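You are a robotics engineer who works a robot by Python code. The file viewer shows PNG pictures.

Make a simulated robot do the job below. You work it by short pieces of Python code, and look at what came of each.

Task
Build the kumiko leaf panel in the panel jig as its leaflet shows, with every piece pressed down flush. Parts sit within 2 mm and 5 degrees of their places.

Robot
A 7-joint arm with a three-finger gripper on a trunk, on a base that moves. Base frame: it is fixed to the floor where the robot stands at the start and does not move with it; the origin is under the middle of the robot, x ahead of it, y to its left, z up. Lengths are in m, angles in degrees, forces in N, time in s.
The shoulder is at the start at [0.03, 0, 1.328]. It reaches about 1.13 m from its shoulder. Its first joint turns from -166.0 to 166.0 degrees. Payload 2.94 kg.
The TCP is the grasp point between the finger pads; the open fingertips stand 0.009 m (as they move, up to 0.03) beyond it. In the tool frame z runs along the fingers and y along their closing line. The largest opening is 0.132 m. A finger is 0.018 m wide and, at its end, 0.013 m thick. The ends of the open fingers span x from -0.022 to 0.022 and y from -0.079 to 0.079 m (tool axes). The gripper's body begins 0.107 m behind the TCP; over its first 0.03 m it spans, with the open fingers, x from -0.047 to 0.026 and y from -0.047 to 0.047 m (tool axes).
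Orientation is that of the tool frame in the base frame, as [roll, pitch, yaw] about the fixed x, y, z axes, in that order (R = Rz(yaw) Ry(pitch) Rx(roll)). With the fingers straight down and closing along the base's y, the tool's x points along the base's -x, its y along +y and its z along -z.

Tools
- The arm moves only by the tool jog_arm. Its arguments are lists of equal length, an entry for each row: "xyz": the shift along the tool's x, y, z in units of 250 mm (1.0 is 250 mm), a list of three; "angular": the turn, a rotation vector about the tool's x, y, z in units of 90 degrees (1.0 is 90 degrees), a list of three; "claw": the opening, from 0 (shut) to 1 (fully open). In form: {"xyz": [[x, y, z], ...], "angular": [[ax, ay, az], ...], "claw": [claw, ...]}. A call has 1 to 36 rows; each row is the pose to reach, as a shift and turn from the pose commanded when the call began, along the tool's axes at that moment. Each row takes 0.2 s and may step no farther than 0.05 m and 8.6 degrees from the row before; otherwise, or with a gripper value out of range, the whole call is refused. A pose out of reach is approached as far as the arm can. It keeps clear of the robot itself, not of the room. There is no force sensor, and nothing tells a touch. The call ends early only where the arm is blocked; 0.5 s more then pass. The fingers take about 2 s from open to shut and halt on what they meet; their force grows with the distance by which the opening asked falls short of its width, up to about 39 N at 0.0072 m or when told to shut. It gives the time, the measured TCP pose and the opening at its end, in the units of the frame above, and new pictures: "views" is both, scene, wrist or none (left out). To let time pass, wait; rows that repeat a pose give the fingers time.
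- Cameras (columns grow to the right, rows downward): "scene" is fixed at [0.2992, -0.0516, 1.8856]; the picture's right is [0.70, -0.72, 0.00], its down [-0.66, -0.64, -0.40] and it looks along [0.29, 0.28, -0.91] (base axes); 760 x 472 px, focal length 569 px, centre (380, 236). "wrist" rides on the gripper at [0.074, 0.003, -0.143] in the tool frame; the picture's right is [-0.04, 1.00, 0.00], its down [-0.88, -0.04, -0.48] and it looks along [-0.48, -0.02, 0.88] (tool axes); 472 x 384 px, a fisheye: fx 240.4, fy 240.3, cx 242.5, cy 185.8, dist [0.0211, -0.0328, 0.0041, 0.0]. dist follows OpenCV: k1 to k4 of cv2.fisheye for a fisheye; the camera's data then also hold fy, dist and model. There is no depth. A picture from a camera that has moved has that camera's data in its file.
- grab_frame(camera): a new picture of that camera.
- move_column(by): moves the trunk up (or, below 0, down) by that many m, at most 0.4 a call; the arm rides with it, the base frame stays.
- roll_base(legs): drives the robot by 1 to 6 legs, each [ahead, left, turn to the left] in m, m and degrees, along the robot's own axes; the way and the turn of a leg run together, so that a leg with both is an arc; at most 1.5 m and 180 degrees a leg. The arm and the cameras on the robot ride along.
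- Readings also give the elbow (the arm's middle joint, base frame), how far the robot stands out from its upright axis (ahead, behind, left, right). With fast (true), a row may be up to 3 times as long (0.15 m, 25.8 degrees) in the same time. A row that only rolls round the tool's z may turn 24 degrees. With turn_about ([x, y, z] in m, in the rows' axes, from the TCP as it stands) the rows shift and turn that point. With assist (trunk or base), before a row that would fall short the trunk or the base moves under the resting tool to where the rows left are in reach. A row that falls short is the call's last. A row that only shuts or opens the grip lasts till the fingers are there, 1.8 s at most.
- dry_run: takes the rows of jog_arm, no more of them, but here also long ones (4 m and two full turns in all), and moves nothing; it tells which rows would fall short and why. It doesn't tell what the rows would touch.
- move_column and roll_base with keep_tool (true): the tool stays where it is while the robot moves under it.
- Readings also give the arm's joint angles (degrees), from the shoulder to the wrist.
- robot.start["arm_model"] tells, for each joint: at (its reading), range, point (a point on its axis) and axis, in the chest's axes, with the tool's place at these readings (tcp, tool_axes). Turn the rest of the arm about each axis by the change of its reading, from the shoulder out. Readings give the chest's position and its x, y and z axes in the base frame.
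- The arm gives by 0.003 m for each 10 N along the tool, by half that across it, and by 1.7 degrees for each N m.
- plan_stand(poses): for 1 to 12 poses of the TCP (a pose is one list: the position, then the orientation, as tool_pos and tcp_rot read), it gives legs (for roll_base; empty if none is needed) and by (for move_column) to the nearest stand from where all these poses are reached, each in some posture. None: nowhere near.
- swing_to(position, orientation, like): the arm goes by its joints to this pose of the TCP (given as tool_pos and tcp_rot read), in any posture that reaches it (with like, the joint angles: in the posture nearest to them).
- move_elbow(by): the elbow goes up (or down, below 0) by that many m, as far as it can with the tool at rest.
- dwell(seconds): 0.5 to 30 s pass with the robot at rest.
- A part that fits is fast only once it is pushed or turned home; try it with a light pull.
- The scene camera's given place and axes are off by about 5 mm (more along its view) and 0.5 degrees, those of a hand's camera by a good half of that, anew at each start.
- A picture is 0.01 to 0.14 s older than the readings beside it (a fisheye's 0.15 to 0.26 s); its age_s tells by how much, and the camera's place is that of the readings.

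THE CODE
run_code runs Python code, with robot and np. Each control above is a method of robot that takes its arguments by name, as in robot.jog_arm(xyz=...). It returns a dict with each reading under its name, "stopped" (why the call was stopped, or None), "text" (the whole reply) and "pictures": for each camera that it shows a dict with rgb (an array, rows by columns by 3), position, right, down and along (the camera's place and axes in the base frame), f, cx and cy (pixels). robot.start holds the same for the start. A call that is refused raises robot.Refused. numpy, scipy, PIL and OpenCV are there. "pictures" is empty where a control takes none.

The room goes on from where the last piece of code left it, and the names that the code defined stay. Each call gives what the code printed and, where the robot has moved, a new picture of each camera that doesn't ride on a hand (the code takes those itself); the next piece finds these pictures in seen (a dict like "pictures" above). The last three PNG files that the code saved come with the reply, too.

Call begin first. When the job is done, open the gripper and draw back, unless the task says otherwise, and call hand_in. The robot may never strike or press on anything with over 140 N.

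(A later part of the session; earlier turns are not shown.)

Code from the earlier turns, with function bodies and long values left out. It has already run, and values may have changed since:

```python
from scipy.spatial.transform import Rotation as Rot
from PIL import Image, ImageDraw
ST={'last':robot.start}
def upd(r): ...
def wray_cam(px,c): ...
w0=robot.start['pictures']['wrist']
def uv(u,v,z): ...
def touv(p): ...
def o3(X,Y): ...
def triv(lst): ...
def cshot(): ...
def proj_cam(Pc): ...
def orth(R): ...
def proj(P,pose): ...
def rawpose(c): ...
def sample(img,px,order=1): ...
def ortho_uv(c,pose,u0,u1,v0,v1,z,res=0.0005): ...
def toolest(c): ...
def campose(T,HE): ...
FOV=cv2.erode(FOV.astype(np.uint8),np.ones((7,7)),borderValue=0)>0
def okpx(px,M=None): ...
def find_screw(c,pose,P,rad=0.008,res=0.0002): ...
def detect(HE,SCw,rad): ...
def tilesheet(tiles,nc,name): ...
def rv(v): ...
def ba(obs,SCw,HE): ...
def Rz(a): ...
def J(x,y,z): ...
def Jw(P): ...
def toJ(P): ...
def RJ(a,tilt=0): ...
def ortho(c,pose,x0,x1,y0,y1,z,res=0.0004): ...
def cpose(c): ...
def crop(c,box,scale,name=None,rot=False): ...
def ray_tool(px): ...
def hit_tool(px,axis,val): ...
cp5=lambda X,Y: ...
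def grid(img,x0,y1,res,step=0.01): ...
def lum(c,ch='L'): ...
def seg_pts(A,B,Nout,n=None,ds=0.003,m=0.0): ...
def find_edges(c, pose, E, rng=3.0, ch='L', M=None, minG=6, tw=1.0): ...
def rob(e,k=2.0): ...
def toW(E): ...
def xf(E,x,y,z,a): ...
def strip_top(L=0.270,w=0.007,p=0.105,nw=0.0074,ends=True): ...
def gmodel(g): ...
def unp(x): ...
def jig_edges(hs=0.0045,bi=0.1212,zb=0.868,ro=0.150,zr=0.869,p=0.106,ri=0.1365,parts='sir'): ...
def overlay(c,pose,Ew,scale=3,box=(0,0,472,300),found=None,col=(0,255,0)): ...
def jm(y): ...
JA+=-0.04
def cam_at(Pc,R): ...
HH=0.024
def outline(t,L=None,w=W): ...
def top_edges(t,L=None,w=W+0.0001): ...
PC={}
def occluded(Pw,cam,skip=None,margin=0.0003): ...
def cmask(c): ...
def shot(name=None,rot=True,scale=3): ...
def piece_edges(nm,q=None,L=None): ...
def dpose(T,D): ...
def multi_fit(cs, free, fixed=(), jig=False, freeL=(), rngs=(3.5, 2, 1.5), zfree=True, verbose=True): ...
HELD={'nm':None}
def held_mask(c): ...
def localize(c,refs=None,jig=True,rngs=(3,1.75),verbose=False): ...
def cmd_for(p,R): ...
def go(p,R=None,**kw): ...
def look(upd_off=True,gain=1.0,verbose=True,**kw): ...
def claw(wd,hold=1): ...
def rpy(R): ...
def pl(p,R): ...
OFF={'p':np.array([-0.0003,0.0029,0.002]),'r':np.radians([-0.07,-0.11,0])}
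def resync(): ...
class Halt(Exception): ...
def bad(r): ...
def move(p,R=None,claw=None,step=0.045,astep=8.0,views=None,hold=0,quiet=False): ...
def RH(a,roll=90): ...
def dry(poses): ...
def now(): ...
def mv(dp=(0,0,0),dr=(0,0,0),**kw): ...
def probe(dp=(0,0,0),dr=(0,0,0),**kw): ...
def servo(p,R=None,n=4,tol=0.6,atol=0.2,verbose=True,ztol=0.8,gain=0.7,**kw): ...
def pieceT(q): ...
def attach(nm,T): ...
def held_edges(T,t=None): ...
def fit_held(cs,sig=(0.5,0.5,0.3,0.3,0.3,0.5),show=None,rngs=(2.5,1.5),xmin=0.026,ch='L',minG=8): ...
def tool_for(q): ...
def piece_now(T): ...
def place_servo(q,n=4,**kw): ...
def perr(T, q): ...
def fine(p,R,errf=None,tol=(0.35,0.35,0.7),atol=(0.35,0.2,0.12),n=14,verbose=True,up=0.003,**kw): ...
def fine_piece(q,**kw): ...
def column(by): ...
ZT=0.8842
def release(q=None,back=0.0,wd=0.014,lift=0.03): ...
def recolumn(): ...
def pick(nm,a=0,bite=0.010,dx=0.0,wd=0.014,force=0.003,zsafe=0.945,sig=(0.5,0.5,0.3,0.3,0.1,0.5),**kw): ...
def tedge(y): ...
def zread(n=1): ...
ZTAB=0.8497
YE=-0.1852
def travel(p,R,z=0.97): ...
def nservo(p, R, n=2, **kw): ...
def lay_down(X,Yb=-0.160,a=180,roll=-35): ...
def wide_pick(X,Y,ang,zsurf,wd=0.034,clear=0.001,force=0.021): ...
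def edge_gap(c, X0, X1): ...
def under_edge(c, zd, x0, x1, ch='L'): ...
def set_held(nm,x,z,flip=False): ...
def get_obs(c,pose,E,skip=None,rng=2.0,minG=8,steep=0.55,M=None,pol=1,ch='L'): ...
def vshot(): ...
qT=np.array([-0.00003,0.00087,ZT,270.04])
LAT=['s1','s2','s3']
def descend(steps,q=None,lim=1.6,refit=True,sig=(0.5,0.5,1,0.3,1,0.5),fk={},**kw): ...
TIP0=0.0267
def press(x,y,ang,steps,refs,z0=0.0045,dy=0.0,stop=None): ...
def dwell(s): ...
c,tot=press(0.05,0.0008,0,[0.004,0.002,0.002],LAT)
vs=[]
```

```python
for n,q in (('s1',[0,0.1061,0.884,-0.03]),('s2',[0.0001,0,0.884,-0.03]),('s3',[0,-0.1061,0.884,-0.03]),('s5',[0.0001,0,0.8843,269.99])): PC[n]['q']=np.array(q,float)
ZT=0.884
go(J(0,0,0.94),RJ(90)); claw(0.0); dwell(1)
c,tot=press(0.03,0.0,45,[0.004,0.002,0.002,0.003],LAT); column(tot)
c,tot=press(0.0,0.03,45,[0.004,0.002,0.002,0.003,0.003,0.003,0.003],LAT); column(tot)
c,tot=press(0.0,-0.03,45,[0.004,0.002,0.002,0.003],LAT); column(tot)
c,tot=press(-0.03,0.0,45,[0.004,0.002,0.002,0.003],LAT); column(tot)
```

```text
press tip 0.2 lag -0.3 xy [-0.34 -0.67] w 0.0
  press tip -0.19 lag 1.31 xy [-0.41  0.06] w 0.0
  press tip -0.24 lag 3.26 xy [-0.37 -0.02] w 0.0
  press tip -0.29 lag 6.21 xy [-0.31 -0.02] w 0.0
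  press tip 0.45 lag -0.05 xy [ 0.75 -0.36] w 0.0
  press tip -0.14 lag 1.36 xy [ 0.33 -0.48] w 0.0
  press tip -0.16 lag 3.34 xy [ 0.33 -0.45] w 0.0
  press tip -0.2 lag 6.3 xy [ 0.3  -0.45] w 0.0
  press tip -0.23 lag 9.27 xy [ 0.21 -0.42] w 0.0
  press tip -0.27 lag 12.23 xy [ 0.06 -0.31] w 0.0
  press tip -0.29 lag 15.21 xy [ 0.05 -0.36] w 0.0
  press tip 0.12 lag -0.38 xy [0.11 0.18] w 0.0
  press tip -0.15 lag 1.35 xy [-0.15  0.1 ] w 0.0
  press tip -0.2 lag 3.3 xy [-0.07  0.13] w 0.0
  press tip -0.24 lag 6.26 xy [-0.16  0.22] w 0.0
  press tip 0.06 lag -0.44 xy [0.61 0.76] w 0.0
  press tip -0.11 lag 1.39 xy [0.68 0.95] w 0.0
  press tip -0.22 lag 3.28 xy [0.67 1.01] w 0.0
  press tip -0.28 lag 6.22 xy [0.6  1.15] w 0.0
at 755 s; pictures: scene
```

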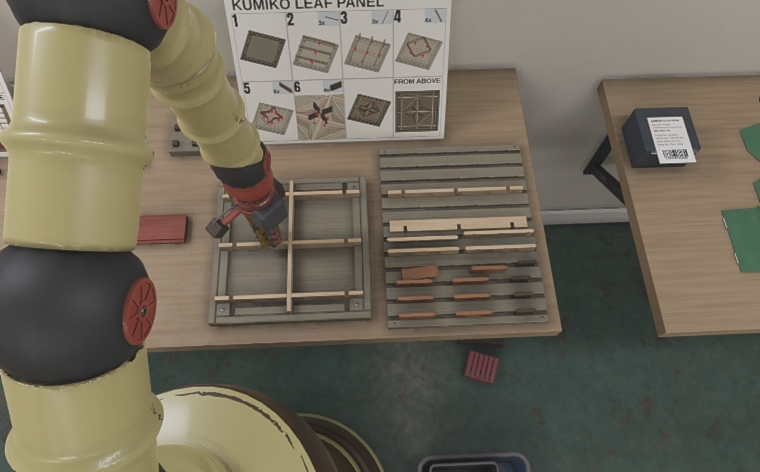

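```python
PC['s5']['ref']=True; LAT=['s1','s2','s3','s5']
def edge_err(c,X0,X1,M=None):
    pose=cpose(c); y=YE
    for rng in (5,2):
        E=toW(seg_pts((X0,y,0.8489),(X1,y,0.8489),(0,-1,0),n=30))
        q,nn,ok,g_=find_edges(c,pose,E,rng,M=FOV if M is None else M,minG=15)
        d=(pose[1]@wray_cam(q[ok],w0).T).T; P=toJ(pose[0]+d*((0.8489-pose[0][2])/d[:,2])[:,None]); y=np.median(P[:,1])
    return y-YE,int(ok.sum())
def to_edge(X,L,over=0.009):
    p,R=ST['want']; go(p+[0,0,0.005],step=0.003)
    P=J(X,YE-over+0.012,ZTAB+0.0298+0.004); R=RJ(180)
    go(P,R,step=0.01)
    for i in range(5):
        dwell(0.8); c=shot(); T=toolest(c)
        de,n=edge_err(c,X-0.155,X-0.141) if L>0.2 else edge_err(c,X+0.05,X+0.11)
        e=toJ(T[0])-toJ(P)-[0,de,0]; a=Rz(JA).T@Rot.from_matrix(T[1]@R.T).as_rotvec(degrees=True)
        print(' edge err',np.round(e*1000,2),np.round(a,2),round(de*1000,2),n)
        if abs(de)>0.002: raise Halt('edge?')
        if abs(e[1])<0.0006 and abs(e[2])<0.001: break
        OFF['p']+=0.7*Rz(JA)@e; go(P+[0,0,0.003],R); go(P,R)
    return c
def let_go_edge():
    column(-0.0034); dwell(0.5); claw(0.034); dwell(0.7)
    p,R=ST['want']; go(p+[0,0,0.015],step=0.005); go(p+[0,0,0.04]); dwell(0.8); return shot()
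go(J(0,0,0.95),RJ(90)); go(J(0.15,0.05,0.96),RJ(180)); claw(0.014)
pick('s4',a=180,bite=0.008)
travel(J(-0.44,-0.15,0),RJ(180))
c1,c2=lay_down(-0.44)
go(J(-0.44,-0.15,0.93),RJ(180)); claw(0.034); dwell(0.7); c3=shot()
grid(ortho(c3,cpose(c3),-0.62,-0.28,-0.20,-0.10,0.8567,0.00025),-0.62,-0.10,0.00025,0.02).save('b.png')
```

```text
at [328.8  104.61 897.49] err [-1.17 -0.63 -0.42] aerr [ 0.04  0.11 -0.11] w 0.0137
grip 0.0068
in hand [ 1.78  0.41 19.63] yaw 0.15 pitch 0.08 roll -0.05 D [ 0.57  1.02  0.36 -0.01 -0.03  0.26] n 52
 n-servo err [-1.69  1.1  -1.11] [-0.08 -0.2   0.1 ]
at 794 s; pictures: scene, b.png
```

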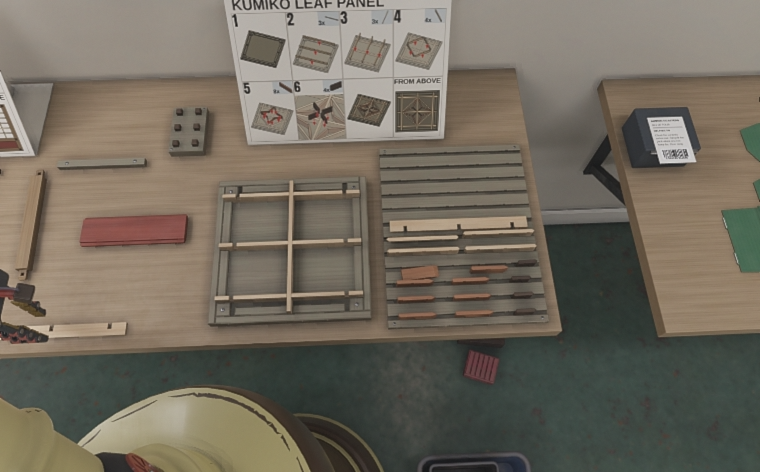

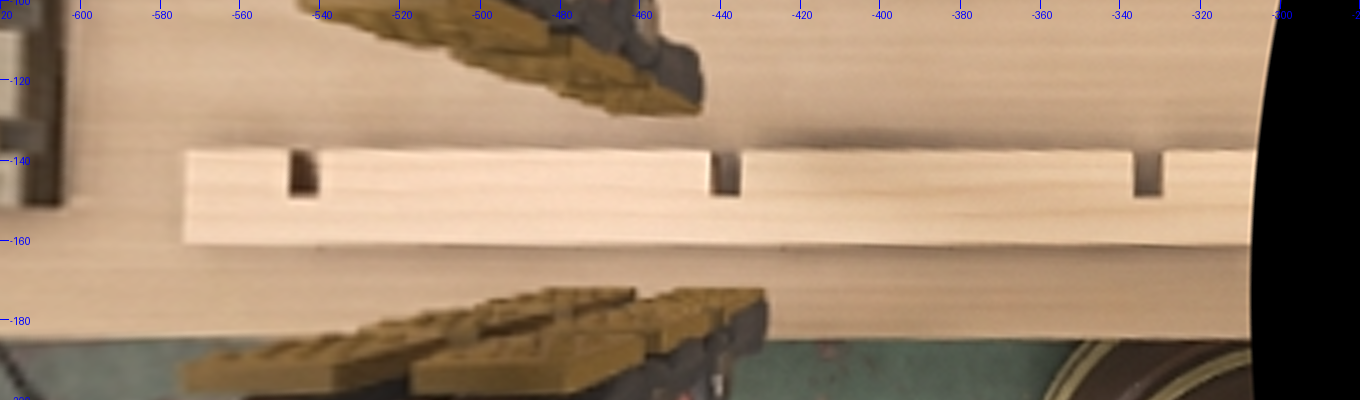

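```python
wide_pick(-0.4387,-0.149,180,ZTAB)
c=to_edge(-0.44,0.272)
grid(ortho(c,cpose(c),-0.61,-0.28,-0.21,-0.15,ZTAB+0.01,0.00025),-0.61,-0.15,0.00025,0.01).save('a.png')
```

```text
n-servo err [ 0.72  0.37 -0.57] [-0.   -0.11  0.05]
 n-servo err [1.42 0.8  0.34] [ 0.   -0.1   0.04]
wide grip 0.0236
 edge err [-0.28  0.45 -0.07] [-0.14  0.05 -0.03] -0.27 10
at 804 s; pictures: scene, a.png
```

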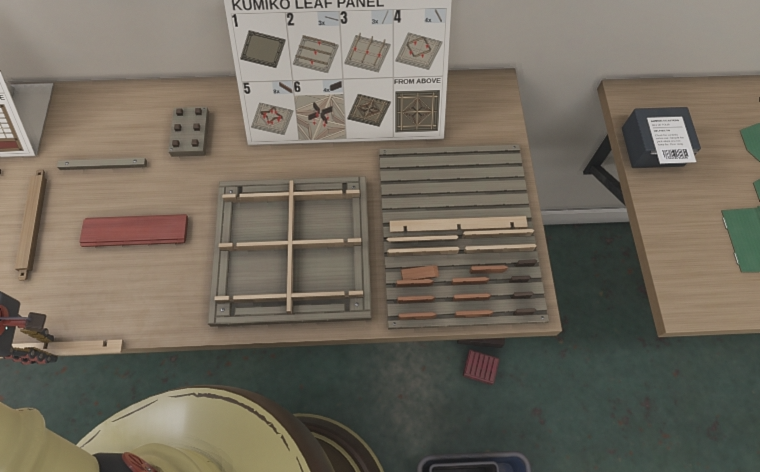

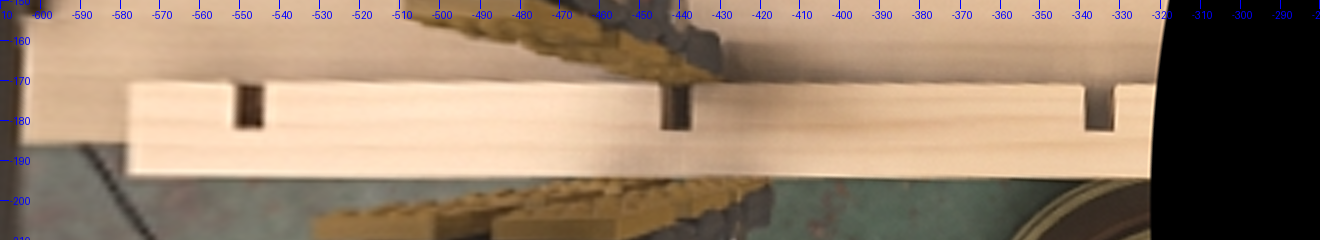

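```python
def level_approach(XS,x0=-0.02,x1=0.09,ch='L'):
    claw(0.016); recolumn()
    go(J(XS,-0.20,0.93),RH(180,30)); go(J(XS,-0.245,0.90),RH(180,60)); go(J(XS,-0.245,0.8535),RH(180,90))
    c=nservo(J(XS,-0.232,0.8535),RH(180,90),n=3); u=under_edge(c,0.0378,x0,x1,ch); print(u)
    if abs(u[0]-3.7)>2.2: raise Halt('level offset')
    go(J(XS,-0.2152,0.8535),RH(180,90),step=0.004); dwell(0.8); c=shot(); u=under_edge(c,0.0208,x0,x1,ch); yt=toJ(toolest(c)[0])[1]; print(yt,u)
    if abs(u[0]-3.8)>0.3: column((3.8-u[0])*1e-3); dwell(0.8); c=shot(); print(under_edge(c,0.0208,x0,x1,ch))
    return c
def level_take(XS):
    claw(0.002); dwell(0.8); print('grip',ST['last']['gripper_width'])
    if not 0.0058<ST['last']['gripper_width']<0.0078: raise Halt('level grip')
    p,R=ST['want']; go(p+[0,0,0.012],step=0.004); go(J(XS,-0.19,0.885),R,step=0.01)
    go(J(XS,-0.17,0.92),RH(180,60),step=0.02,astep=5); go(J(XS,-0.15,0.95),RH(180,30),step=0.02,astep=5); go(J(XS,-0.13,0.97),RJ(180),step=0.02,astep=5); dwell(0.8)
    return shot()
c=let_go_edge()
grid(ortho(c,cpose(c),-0.60,-0.28,-0.21,-0.15,ZTAB+0.007,0.00025),-0.60,-0.15,0.00025,0.01).save('a.png')
c=level_approach(-0.40); crop(c,(150,0,330,290),3,'b.png')
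c=level_take(-0.40)
PC['s4']['t']='stripD'; set_held('s4',-0.0408,0.021)
go(J(-0.2,-0.08,0.97),RJ(150)); go(J(0.05,-0.04,0.96),RJ(90))
vs=[]
for X,Y in [(0.05,-0.045),(0.06,0.05),(0.106,-0.04)]:
    go(J(X,Y,0.94),RJ(90)); vs.append(vshot())
fit_held(vs,sig=(2,0.5,0.5,0.3,0.3,0.5),show='c.png')
```

```text
n-servo err [ 0.75  0.51 -0.28] [-0.11 -0.09  0.11]
(np.float64(3.14), np.float64(0.08), np.int64(20))
-0.2156552294351296 (np.float64(2.96), np.float64(0.05), np.int64(20))
(np.float64(4.1), np.float64(0.11), np.int64(20))
grip 0.0069
in hand [-40.88   0.19  20.8 ] yaw 0.12 pitch 0.12 roll 0.01 D [-0.08 -0.01 -0.2   0.01  0.12  0.12] n 36
at 843 s; pictures: scene, a.png, b.png, c.png
```

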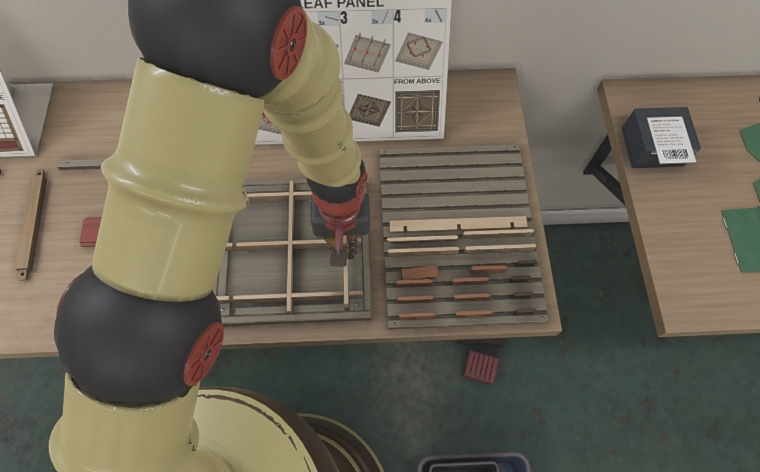

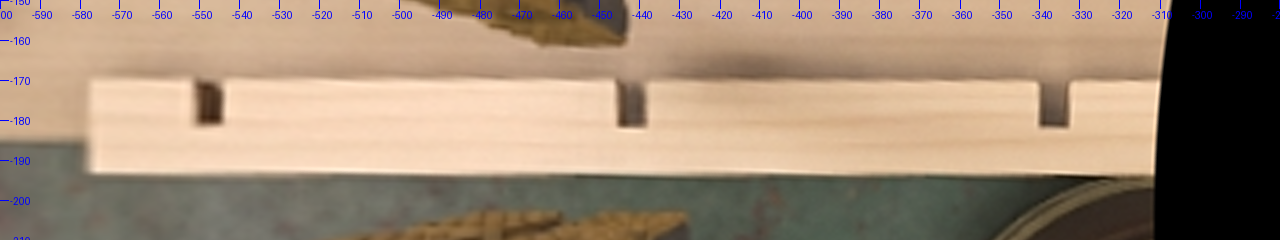

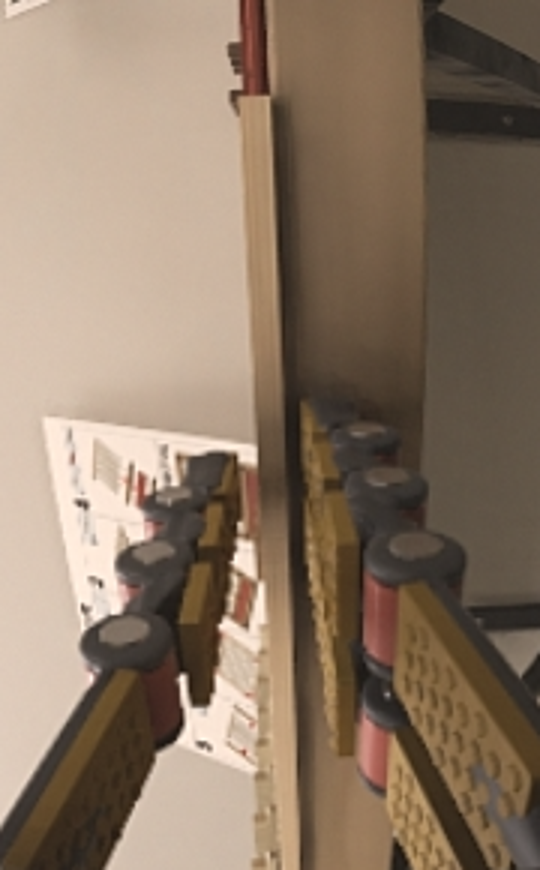

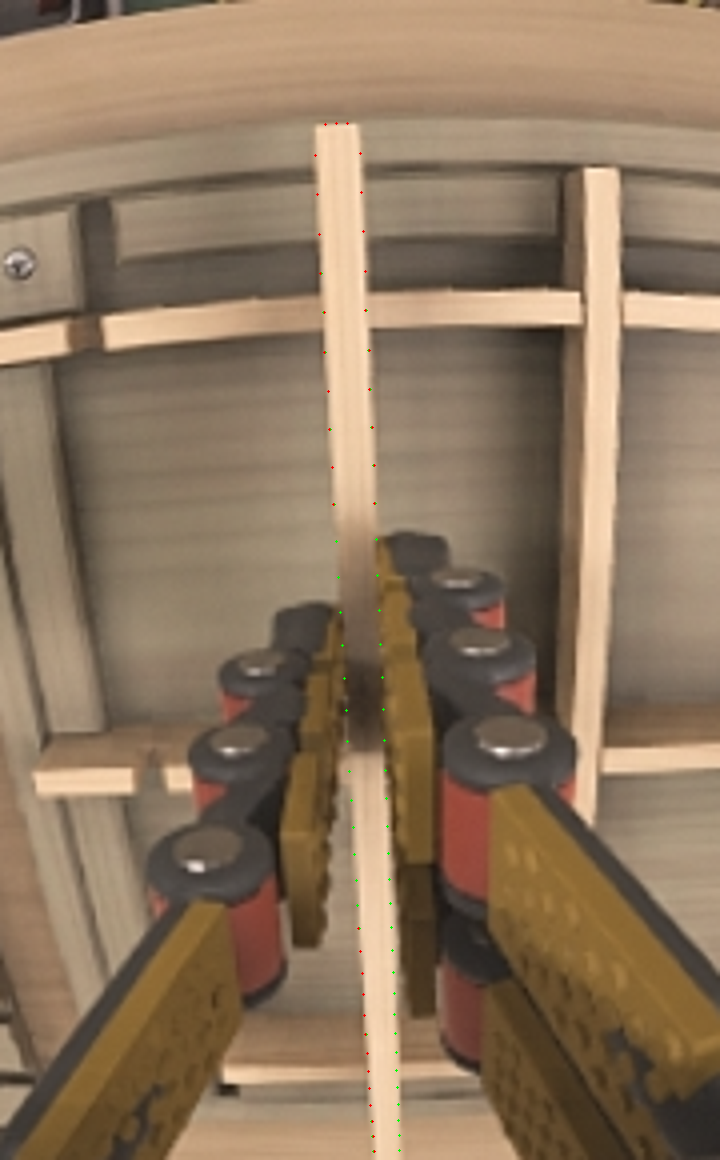

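```python
HELD['T0']=HELD['T']
qT=np.array([0.1061,0.0,ZT,269.98])
c=fine_piece(qT+[0,0,HH+0.002,0],tol=(0.3,0.25,0.8),atol=(0.35,0.25,0.09),n=20,refs=LAT,jig=False)
assert c['good']
c=descend([0.004,0.004,0.004,0.002,0.002,0.002,0.002,0.002,0.002,0.002,0.002],qT,refs=LAT,jig=False,refit=False)
crop(c,(0,0,472,300),3,'a.png')
```

```text
fine 6 rot [-0.24  0.21  0.32] [0.24 0.08 0.07] OK
  dn 4.0 err [ 0.38  0.28 22.77] rpy [0.25 0.13 0.02] lag 0.67 hand [0. 0. 0.] w 0.0069
  dn 4.0 err [ 0.02 -0.29 18.33] rpy [0.29 0.12 0.01] lag 0.25 hand [0. 0. 0.] w 0.0069
  dn 4.0 err [-0.24  0.32 14.17] rpy [0.25 0.12 0.06] lag 0.08 hand [0. 0. 0.] w 0.0069
  dn 2.0 err [-0.45  0.07 11.91] rpy [0.2  0.08 0.02] lag -0.15 hand [0. 0. 0.] w 0.0069
  dn 2.0 err [ 0.06  0.35 10.43] rpy [0.17 0.12 0.11] lag 0.34 hand [0. 0. 0.] w 0.0069
  dn 2.0 err [-0.26  0.3   8.02] rpy [0.25 0.04 0.08] lag -0.01 hand [0. 0. 0.] w 0.0069
  dn 2.0 err [0.09 0.02 6.39] rpy [0.23 0.27 0.01] lag 0.19 hand [0. 0. 0.] w 0.0069
  dn 2.0 err [-0.04  0.24  4.66] rpy [0.19 0.08 0.05] lag 0.6 hand [0. 0. 0.] w 0.0069
  dn 2.0 err [0.11 0.14 1.78] rpy [0.14 0.14 0.05] lag -0.32 hand [0. 0. 0.] w 0.0069
  dn 2.0 err [0.08 0.05 0.83] rpy [ 0.19 -0.02 -0.04] lag 0.85 hand [0. 0. 0.] w 0.0069
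  dn 2.0 err [0.06 0.05 0.79] rpy [ 0.09 -0.01 -0.02] lag 2.8 hand [0. 0. 0.] w 0.0069
  BLOCKED
at 875 s; pictures: scene, a.png
```

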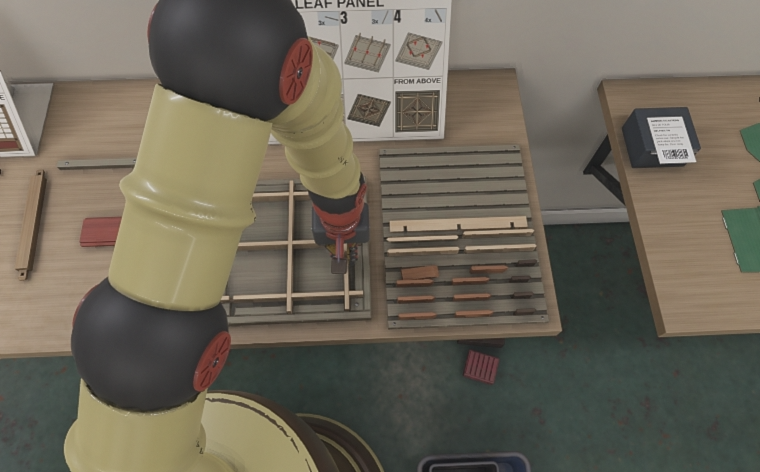

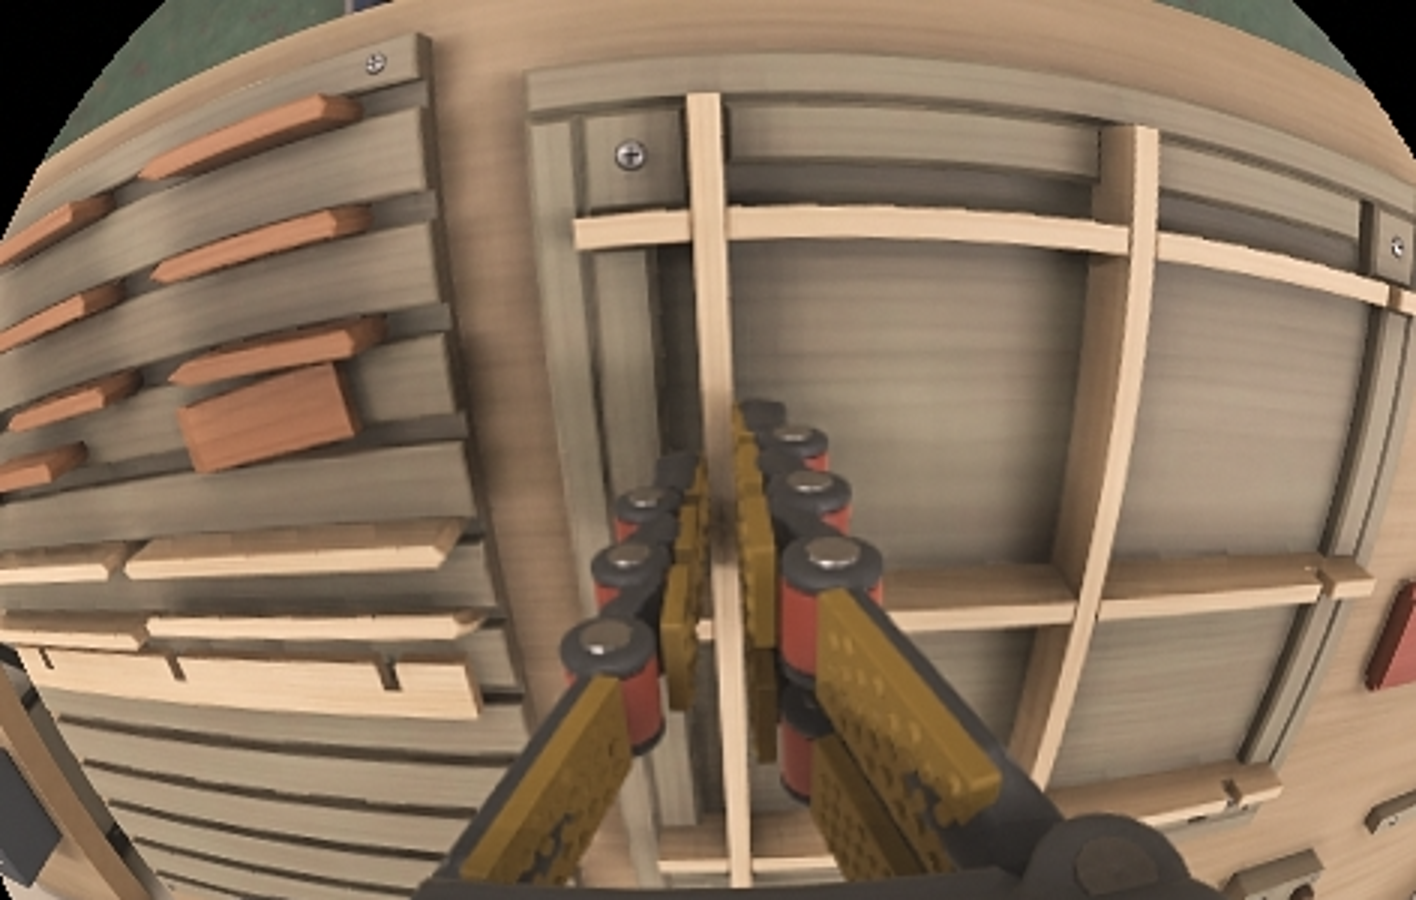

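```python
release(qT,back=0.002,lift=0.025); LAT.append('s4')
for y_ in (0.03,-0.08,0.08):
    c,tot=press(0.106,y_,135,[0.005,0.004,0.004],LAT); column(tot)
go(J(0.15,0.05,0.95),RJ(180)); claw(0.132)
vs=[]
for X,Y,a in [(0.30,0.04,180),(0.22,0.02,180),(0.33,0.09,90),(0.27,0.05,90)]:
    go(J(X,Y,0.93),RJ(a)); c=vshot(); localize(c); vs.append(c)
c=vs[2]
grid(ortho(c,c['pose'],0.18,0.48,-0.03,0.08,0.868,0.0002),0.18,0.08,0.0002,0.01).save('a.png')
c=vs[3]
grid(ortho(c,c['pose'],0.18,0.48,-0.1,0.03,0.877,0.0002),0.18,0.03,0.0002,0.01).save('b.png')
```

```text
press tip 0.11 lag 0.61 xy [-0.15  0.9 ] w 0.0
  press tip -0.09 lag 4.41 xy [-0.17  0.83] w 0.0
  press tip -0.14 lag 8.36 xy [-0.18  0.88] w 0.0
  press tip -0.3 lag 0.2 xy [-0.12  0.41] w 0.0
  press tip -0.37 lag 4.13 xy [-0.09  0.45] w 0.0
  press tip -0.45 lag 8.05 xy [-0.07  0.45] w 0.0
  press tip 0.05 lag 0.55 xy [-0.05 -0.25] w 0.0
  press tip 0.43 lag 4.93 xy [-0.05 -0.19] w 0.0
  press tip 0.0 lag 8.5 xy [-0.04 -0.23] w 0.0
at 919 s; pictures: scene, a.png, b.png
```

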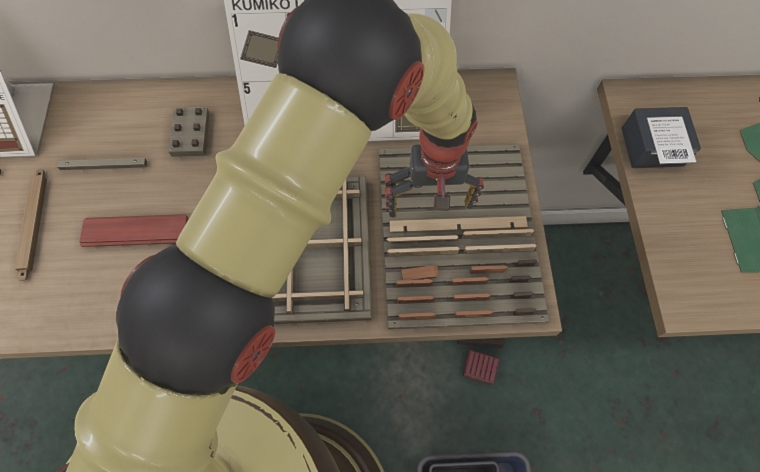

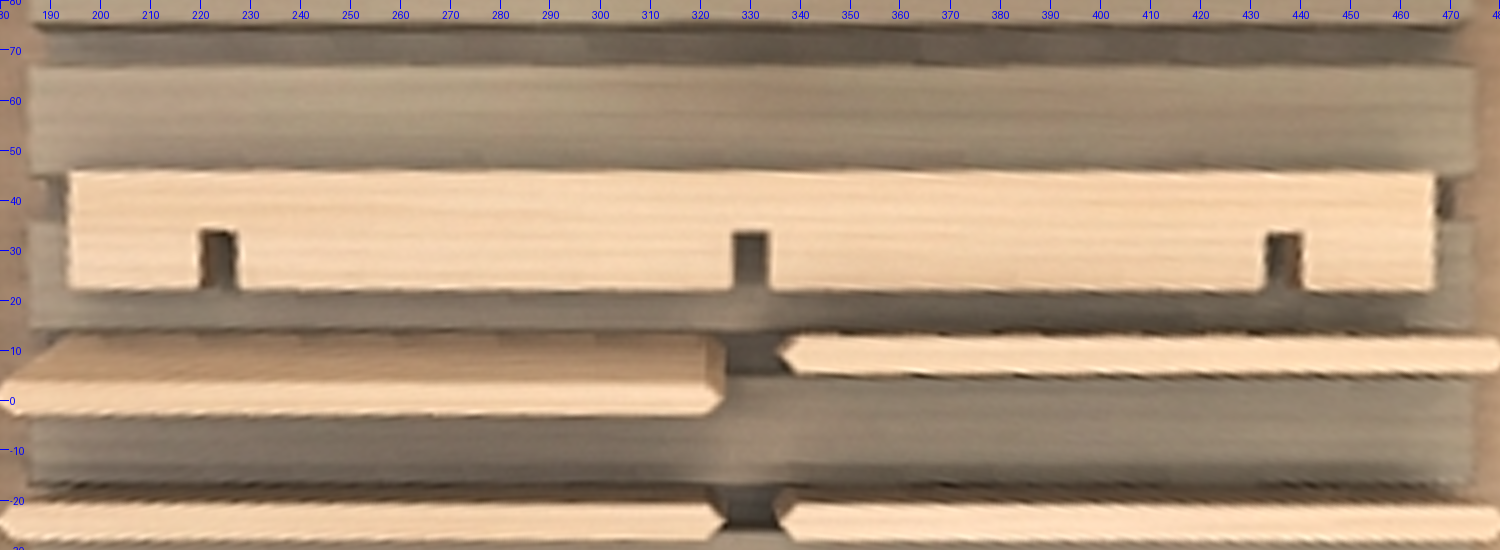

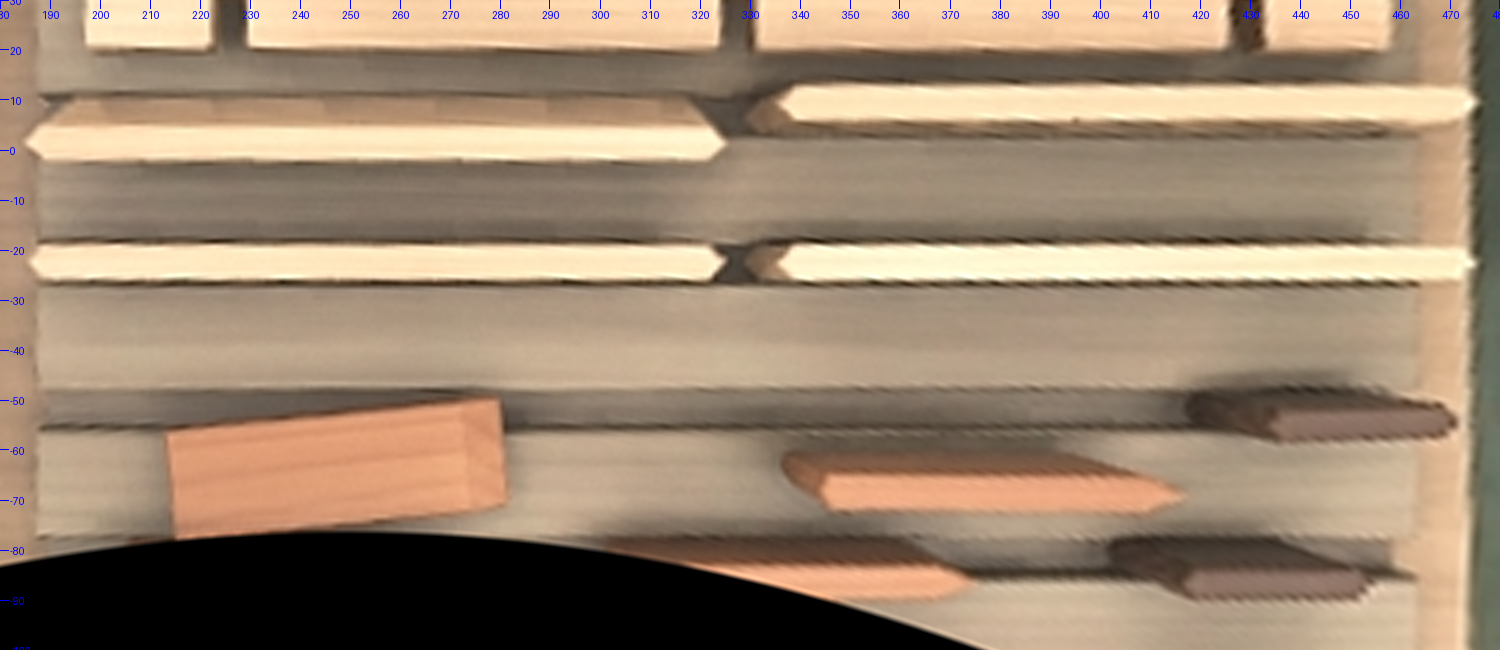

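```python
PC['d4']=dict(t='diag',q=np.array([0.2551,0.0015,0.877,0]),ref=False)
go(J(0.33,0.036,0.94),RJ(180)); claw(0.0); dwell(1.0)
c=servo(J(0.33,0.037,0.899),RJ(180),n=2,tol=1,atol=0.4)
go(J(0.33,0.037,0.8930),RJ(180),step=0.002); dwell(0.8); c=look(upd_off=False)
go(J(0.33,0.059,0.8930),RJ(180),step=0.002); dwell(0.8); c=look(upd_off=False)
go(J(0.33,0.059,0.93),RJ(180),step=0.01); claw(0.034); dwell(0.8); c=look(upd_off=False)
grid(ortho(c,c['pose'],0.18,0.48,-0.01,0.09,0.868,0.0002),0.18,0.09,0.0002,0.01).save('a.png')
```

```text
at [327.93  36.1  897.22] err [-2.07 -0.9  -1.78] aerr [0.07 0.31 0.05] w 0.0
at [329.    36.75 899.44] err [-1.   -0.25  0.44] aerr [-0.   -0.17  0.08] w 0.0
at [330.58  37.26 894.9 ] err [0.58 0.26 1.9 ] aerr [ 0.01 -0.11  0.07] w 0.0
at [331.41  58.72 894.78] err [ 1.41 -0.28  1.78] aerr [-0.05 -0.18  0.06] w 0.0
at [331.32  58.68 931.22] err [ 1.32 -0.32  1.22] aerr [-0.14 -0.13  0.11] w 0.0339
at 938 s; pictures: scene, a.png
```

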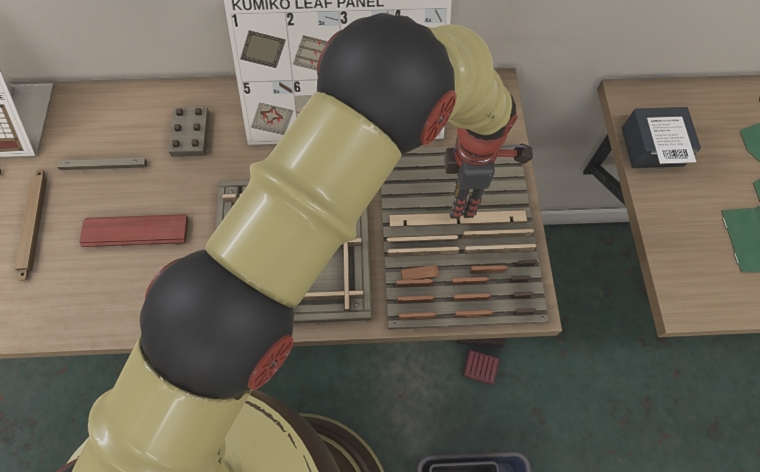

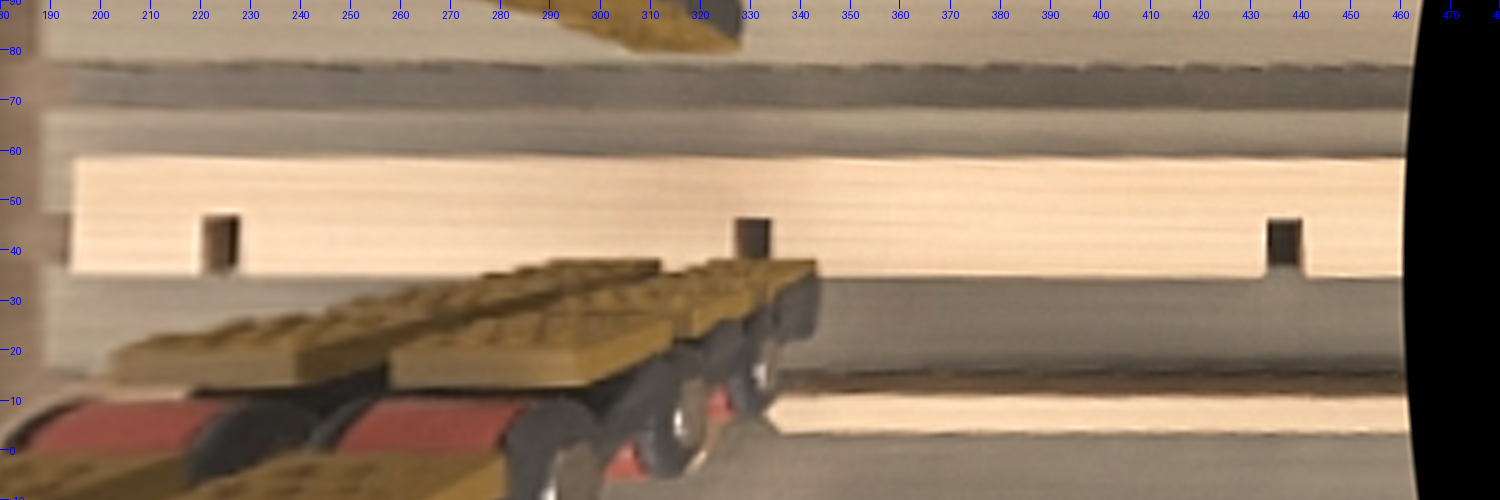

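```python
go(J(0.33,0.047,0.94),RJ(90)); go(J(0.3305,0.047,0.94),RJ(0)); claw(0.032)
c=servo(J(0.3305,0.0475,0.8607+0.0298+0.018),RJ(-0.1),n=3,tol=0.8,atol=0.4)
go(J(0.3305,0.0475,0.8607+0.0298+0.0012),step=0.004); dwell(0.8); c=look(upd_off=False)
claw(0.021); dwell(0.8); print(ST['last']['gripper_width']); assert 0.022<ST['last']['gripper_width']<0.0255
p,R=ST['want']; go(p+[0,0,0.02],step=0.005); go(J(0.30,0.03,0.97),RJ(0),step=0.02)
c=shot(); crop(c,(140,0,350,290),3,'b.png')
go(J(0.2,0.0,0.97),RJ(90),astep=5); go(J(0.05,0.0,0.97),RJ(180),astep=5); go(J(-0.44,-0.13,0.97),RJ(180),step=0.03)
c=nservo(J(-0.44,-0.16,ZTAB+0.0298+0.008),RJ(180),step=0.02)
c=to_edge(-0.44,0.272)
grid(ortho(c,cpose(c),-0.61,-0.28,-0.21,-0.15,ZTAB+0.01,0.00025),-0.61,-0.15,0.00025,0.01).save('a.png')
```

```text
at [330.68  45.84 909.31] err [ 0.18 -1.66  0.81] aerr [-0.17  0.19  0.24] w 0.0319
at [330.96  48.12 909.35] err [0.46 0.62 0.85] aerr [ 0.22 -0.36 -0.21] w 0.0319
at [330.73  47.4  908.03] err [ 0.23 -0.1  -0.47] aerr [ 0.11  0.24 -0.26] w 0.0319
at [330.62  47.07 892.  ] err [ 0.12 -0.43  0.3 ] aerr [-0.06 -0.04  0.12] w 0.0319
0.0235
 n-servo err [-0.82  0.38 -0.14] [-0.18 -0.17  0.13]
 edge err [0.21 0.77 0.54] [-0.18 -0.23  0.08] -0.72 30
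 edge err [ 0.34 -0.18  0.26] [-0.21 -0.21  0.14] -0.98 30
at 978 s; pictures: scene, b.png, a.png
```

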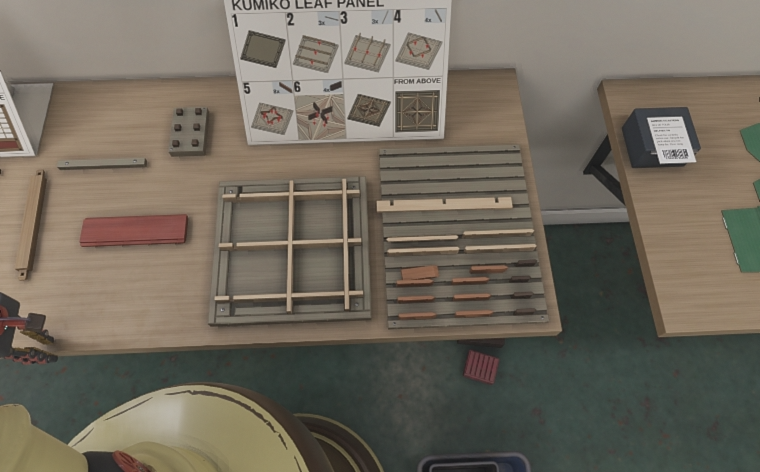

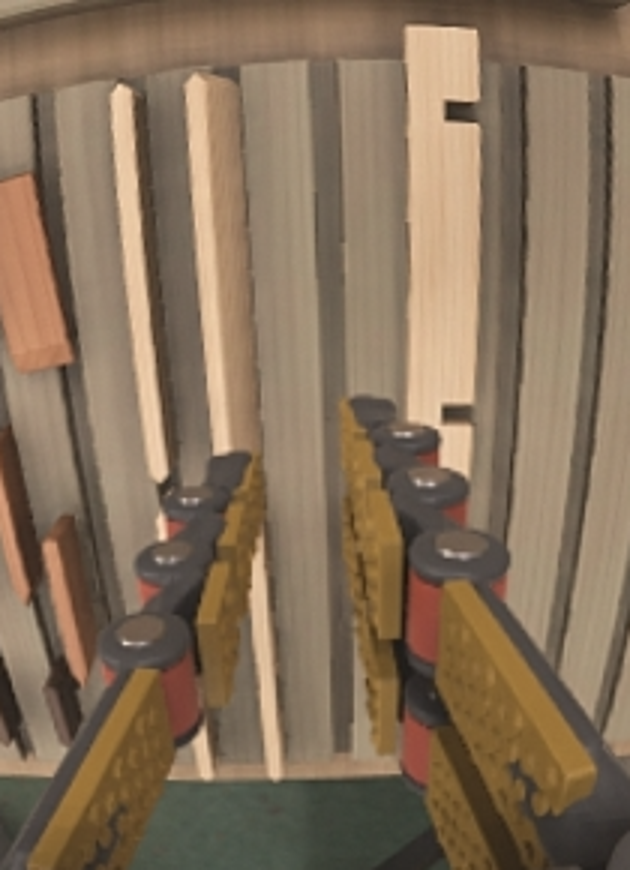

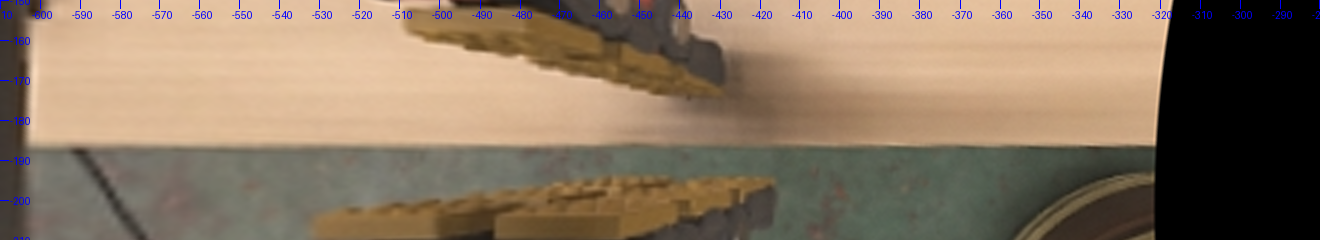

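```python
p,R=ST['want']; go(p+[0,0,0.03]); claw(0.132)
travel(J(0.30,0.09,0),RJ(180))
vs=[]
for X,Y,a in [(0.28,0.09,180),(0.30,0.13,90),(0.33,0.0,90)]:
    go(J(X,Y,0.94),RJ(a)); c=vshot(); localize(c); vs.append(c)
c=vs[1]
grid(ortho(c,c['pose'],0.14,0.48,0.02,0.13,0.868,0.00025),0.14,0.13,0.00025,0.01).save('a.png')
c=vs[2]
overlay(c,c['pose'],np.concatenate([piece_edges(n) for n in PC if not PC[n].get('held')])).save('b.png')
```

```text
at 996 s; pictures: scene, a.png, b.png
```

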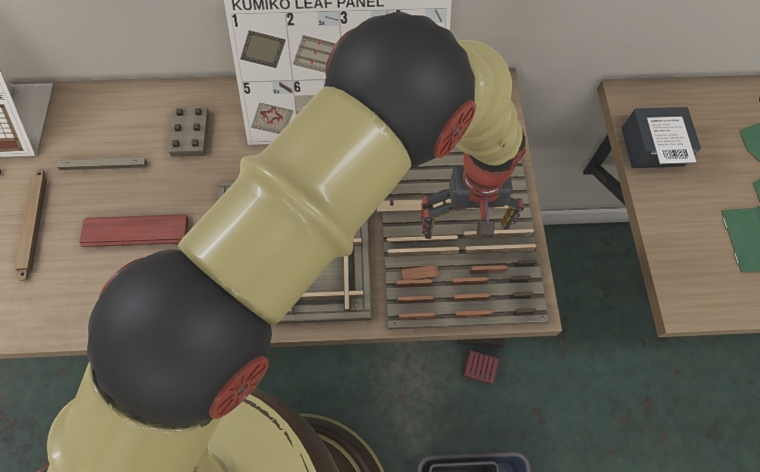

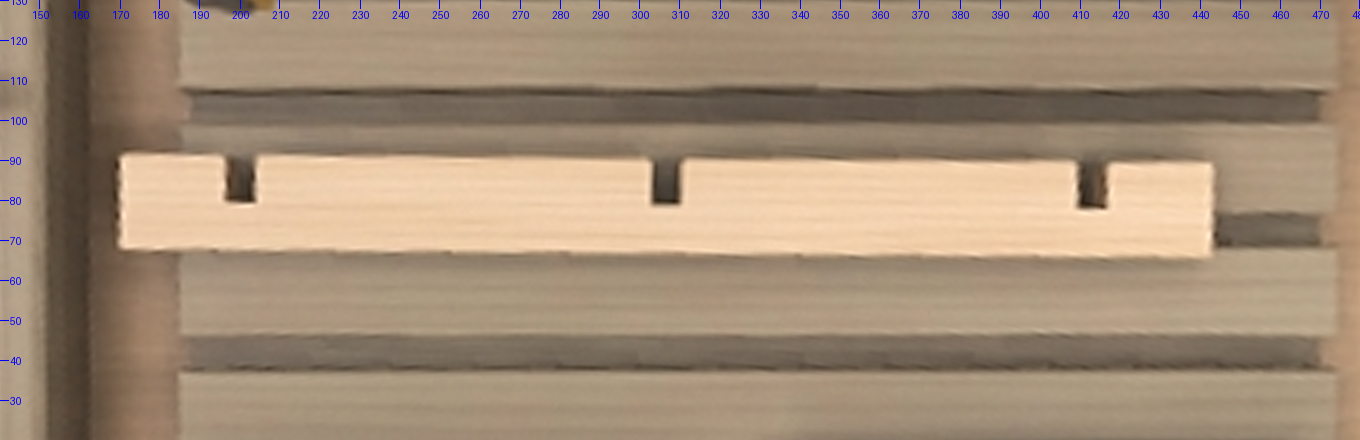

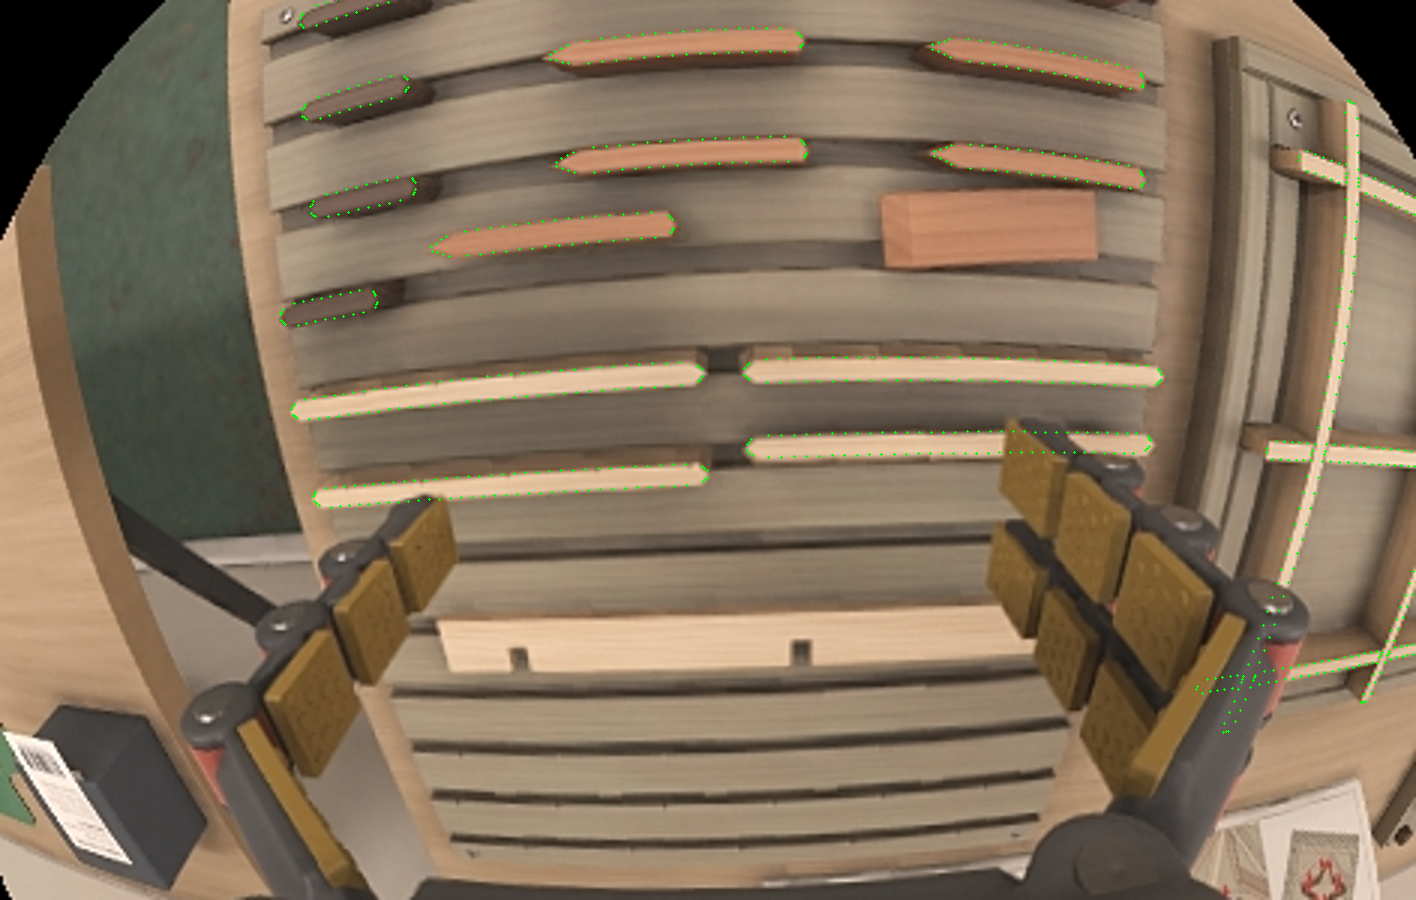

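```python
go(J(0.3065,0.079,0.94),RJ(179.6)); claw(0.032)
c=servo(J(0.3065,0.079,0.8607+0.0298+0.016),RJ(179.6),n=3,tol=0.8,atol=0.4)
go(J(0.3065,0.079,0.8607+0.0298+0.001),step=0.004); dwell(0.8); c=look(upd_off=False)
for i in range(3):
    z0=c['T'][0][2]; column(-0.0007); dwell(0.5); c=look(upd_off=False)
    if z0-c['T'][0][2]<0.0003: break
claw(0.0222); dwell(0.8); print(ST['last']['gripper_width']); cs=[shot()]
column(0.004)
for i in range(4):
    dwell(2.5); cs.append(shot()); print(cs[-1]['w'])
Image.fromarray(np.hstack([np.array(crop(k,(200,60,280,200),4)) for k in cs])).save('a.png')
```

```text
at [307.77  77.14 907.79] err [ 1.27 -1.86  1.29] aerr [-0.11  0.05  0.14] w 0.0316
at [307.09  79.87 906.38] err [ 0.59  0.87 -0.12] aerr [-0.11  0.1   0.08] w 0.0316
at [305.97  79.   906.41] err [-0.53  0.   -0.09] aerr [0.35 0.13 0.21] w 0.0316
at [306.9   78.53 891.85] err [ 0.4  -0.47  0.35] aerr [ 0.22  0.15 -0.34] w 0.0316
at [306.66  78.25 891.57] err [ 0.16 -0.75  0.77] aerr [ 0.21  0.06 -0.32] w 0.0316
0.0237
0.0237
0.0237
0.0237
0.0237
at 1022 s; pictures: scene, a.png
```

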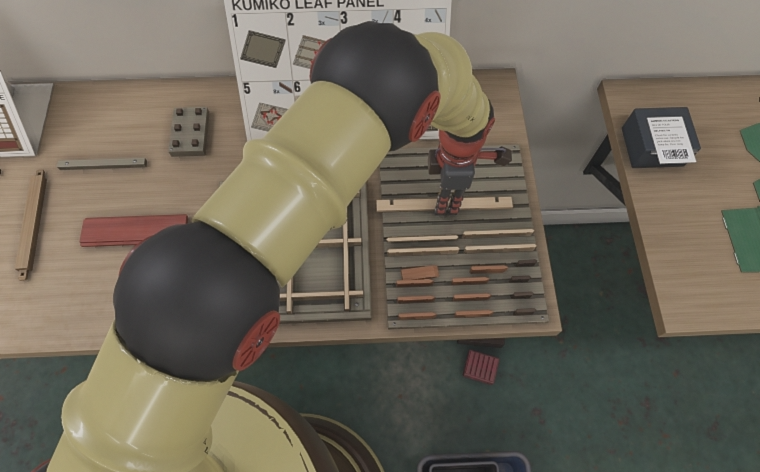

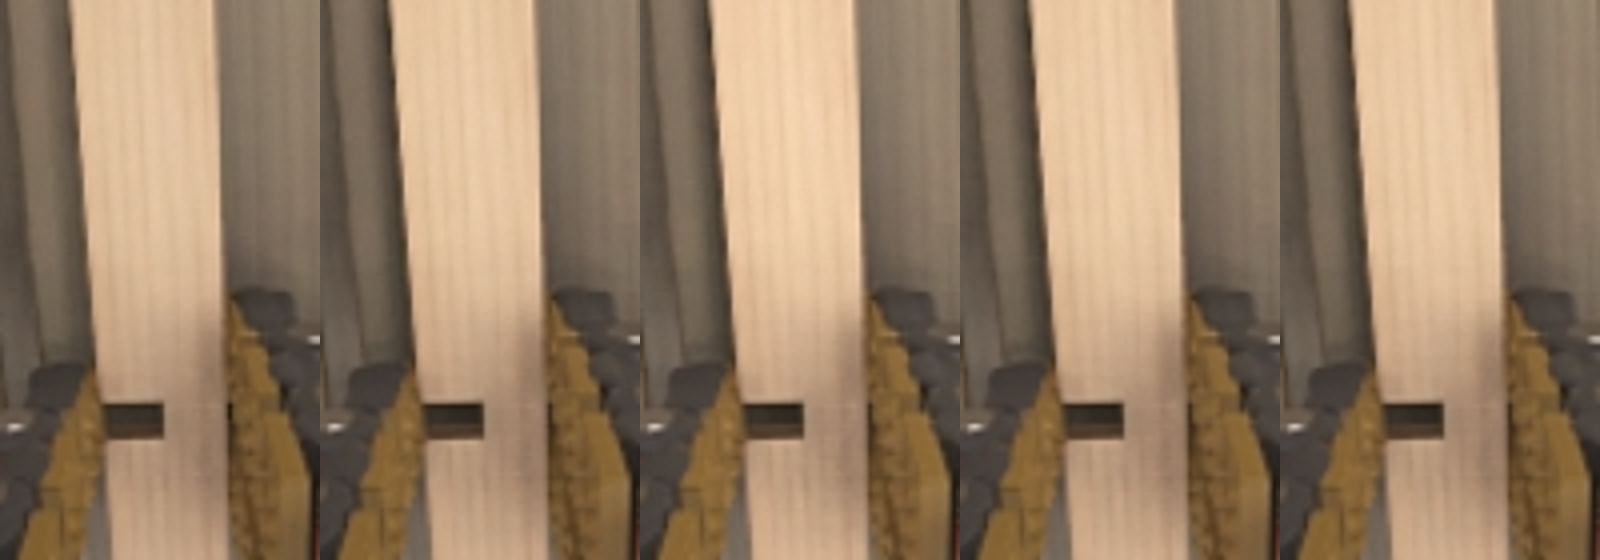

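```python
def carry(pts,R,wmin=0.023,step=0.008):
    for P in pts:
        go(P,R,step=step); dwell(0.5); w_=ST['last']['gripper_width']
        if w_<wmin: raise Halt('lost? %.4f'%w_)
    print('carried',w_)
carry([J(0.3065,0.079,0.925),J(0.15,0.06,0.925),J(0,0.03,0.925),J(-0.15,-0.03,0.925),J(-0.30,-0.11,0.925),J(-0.44,-0.14,0.915),J(-0.44,-0.15,ZTAB+0.0298+0.008)],RJ(180))
c=to_edge(-0.44,0.272); print(c['w'])
grid(ortho(c,cpose(c),-0.61,-0.28,-0.21,-0.15,ZTAB+0.01,0.00025),-0.61,-0.15,0.00025,0.01).save('a.png')
```

```text
carried 0.0237
 edge err [-0.85  1.62 -0.75] [-0.14 -0.05 -0.17] 0.14 12
 edge err [-0.11 -0.05 -1.5 ] [-0.12 -0.05 -0.21] -0.19 16
 edge err [-0.62  0.1   0.28] [-0.11 -0.07 -0.15] -0.85 11
0.0237
at 1058 s; pictures: scene, a.png
```

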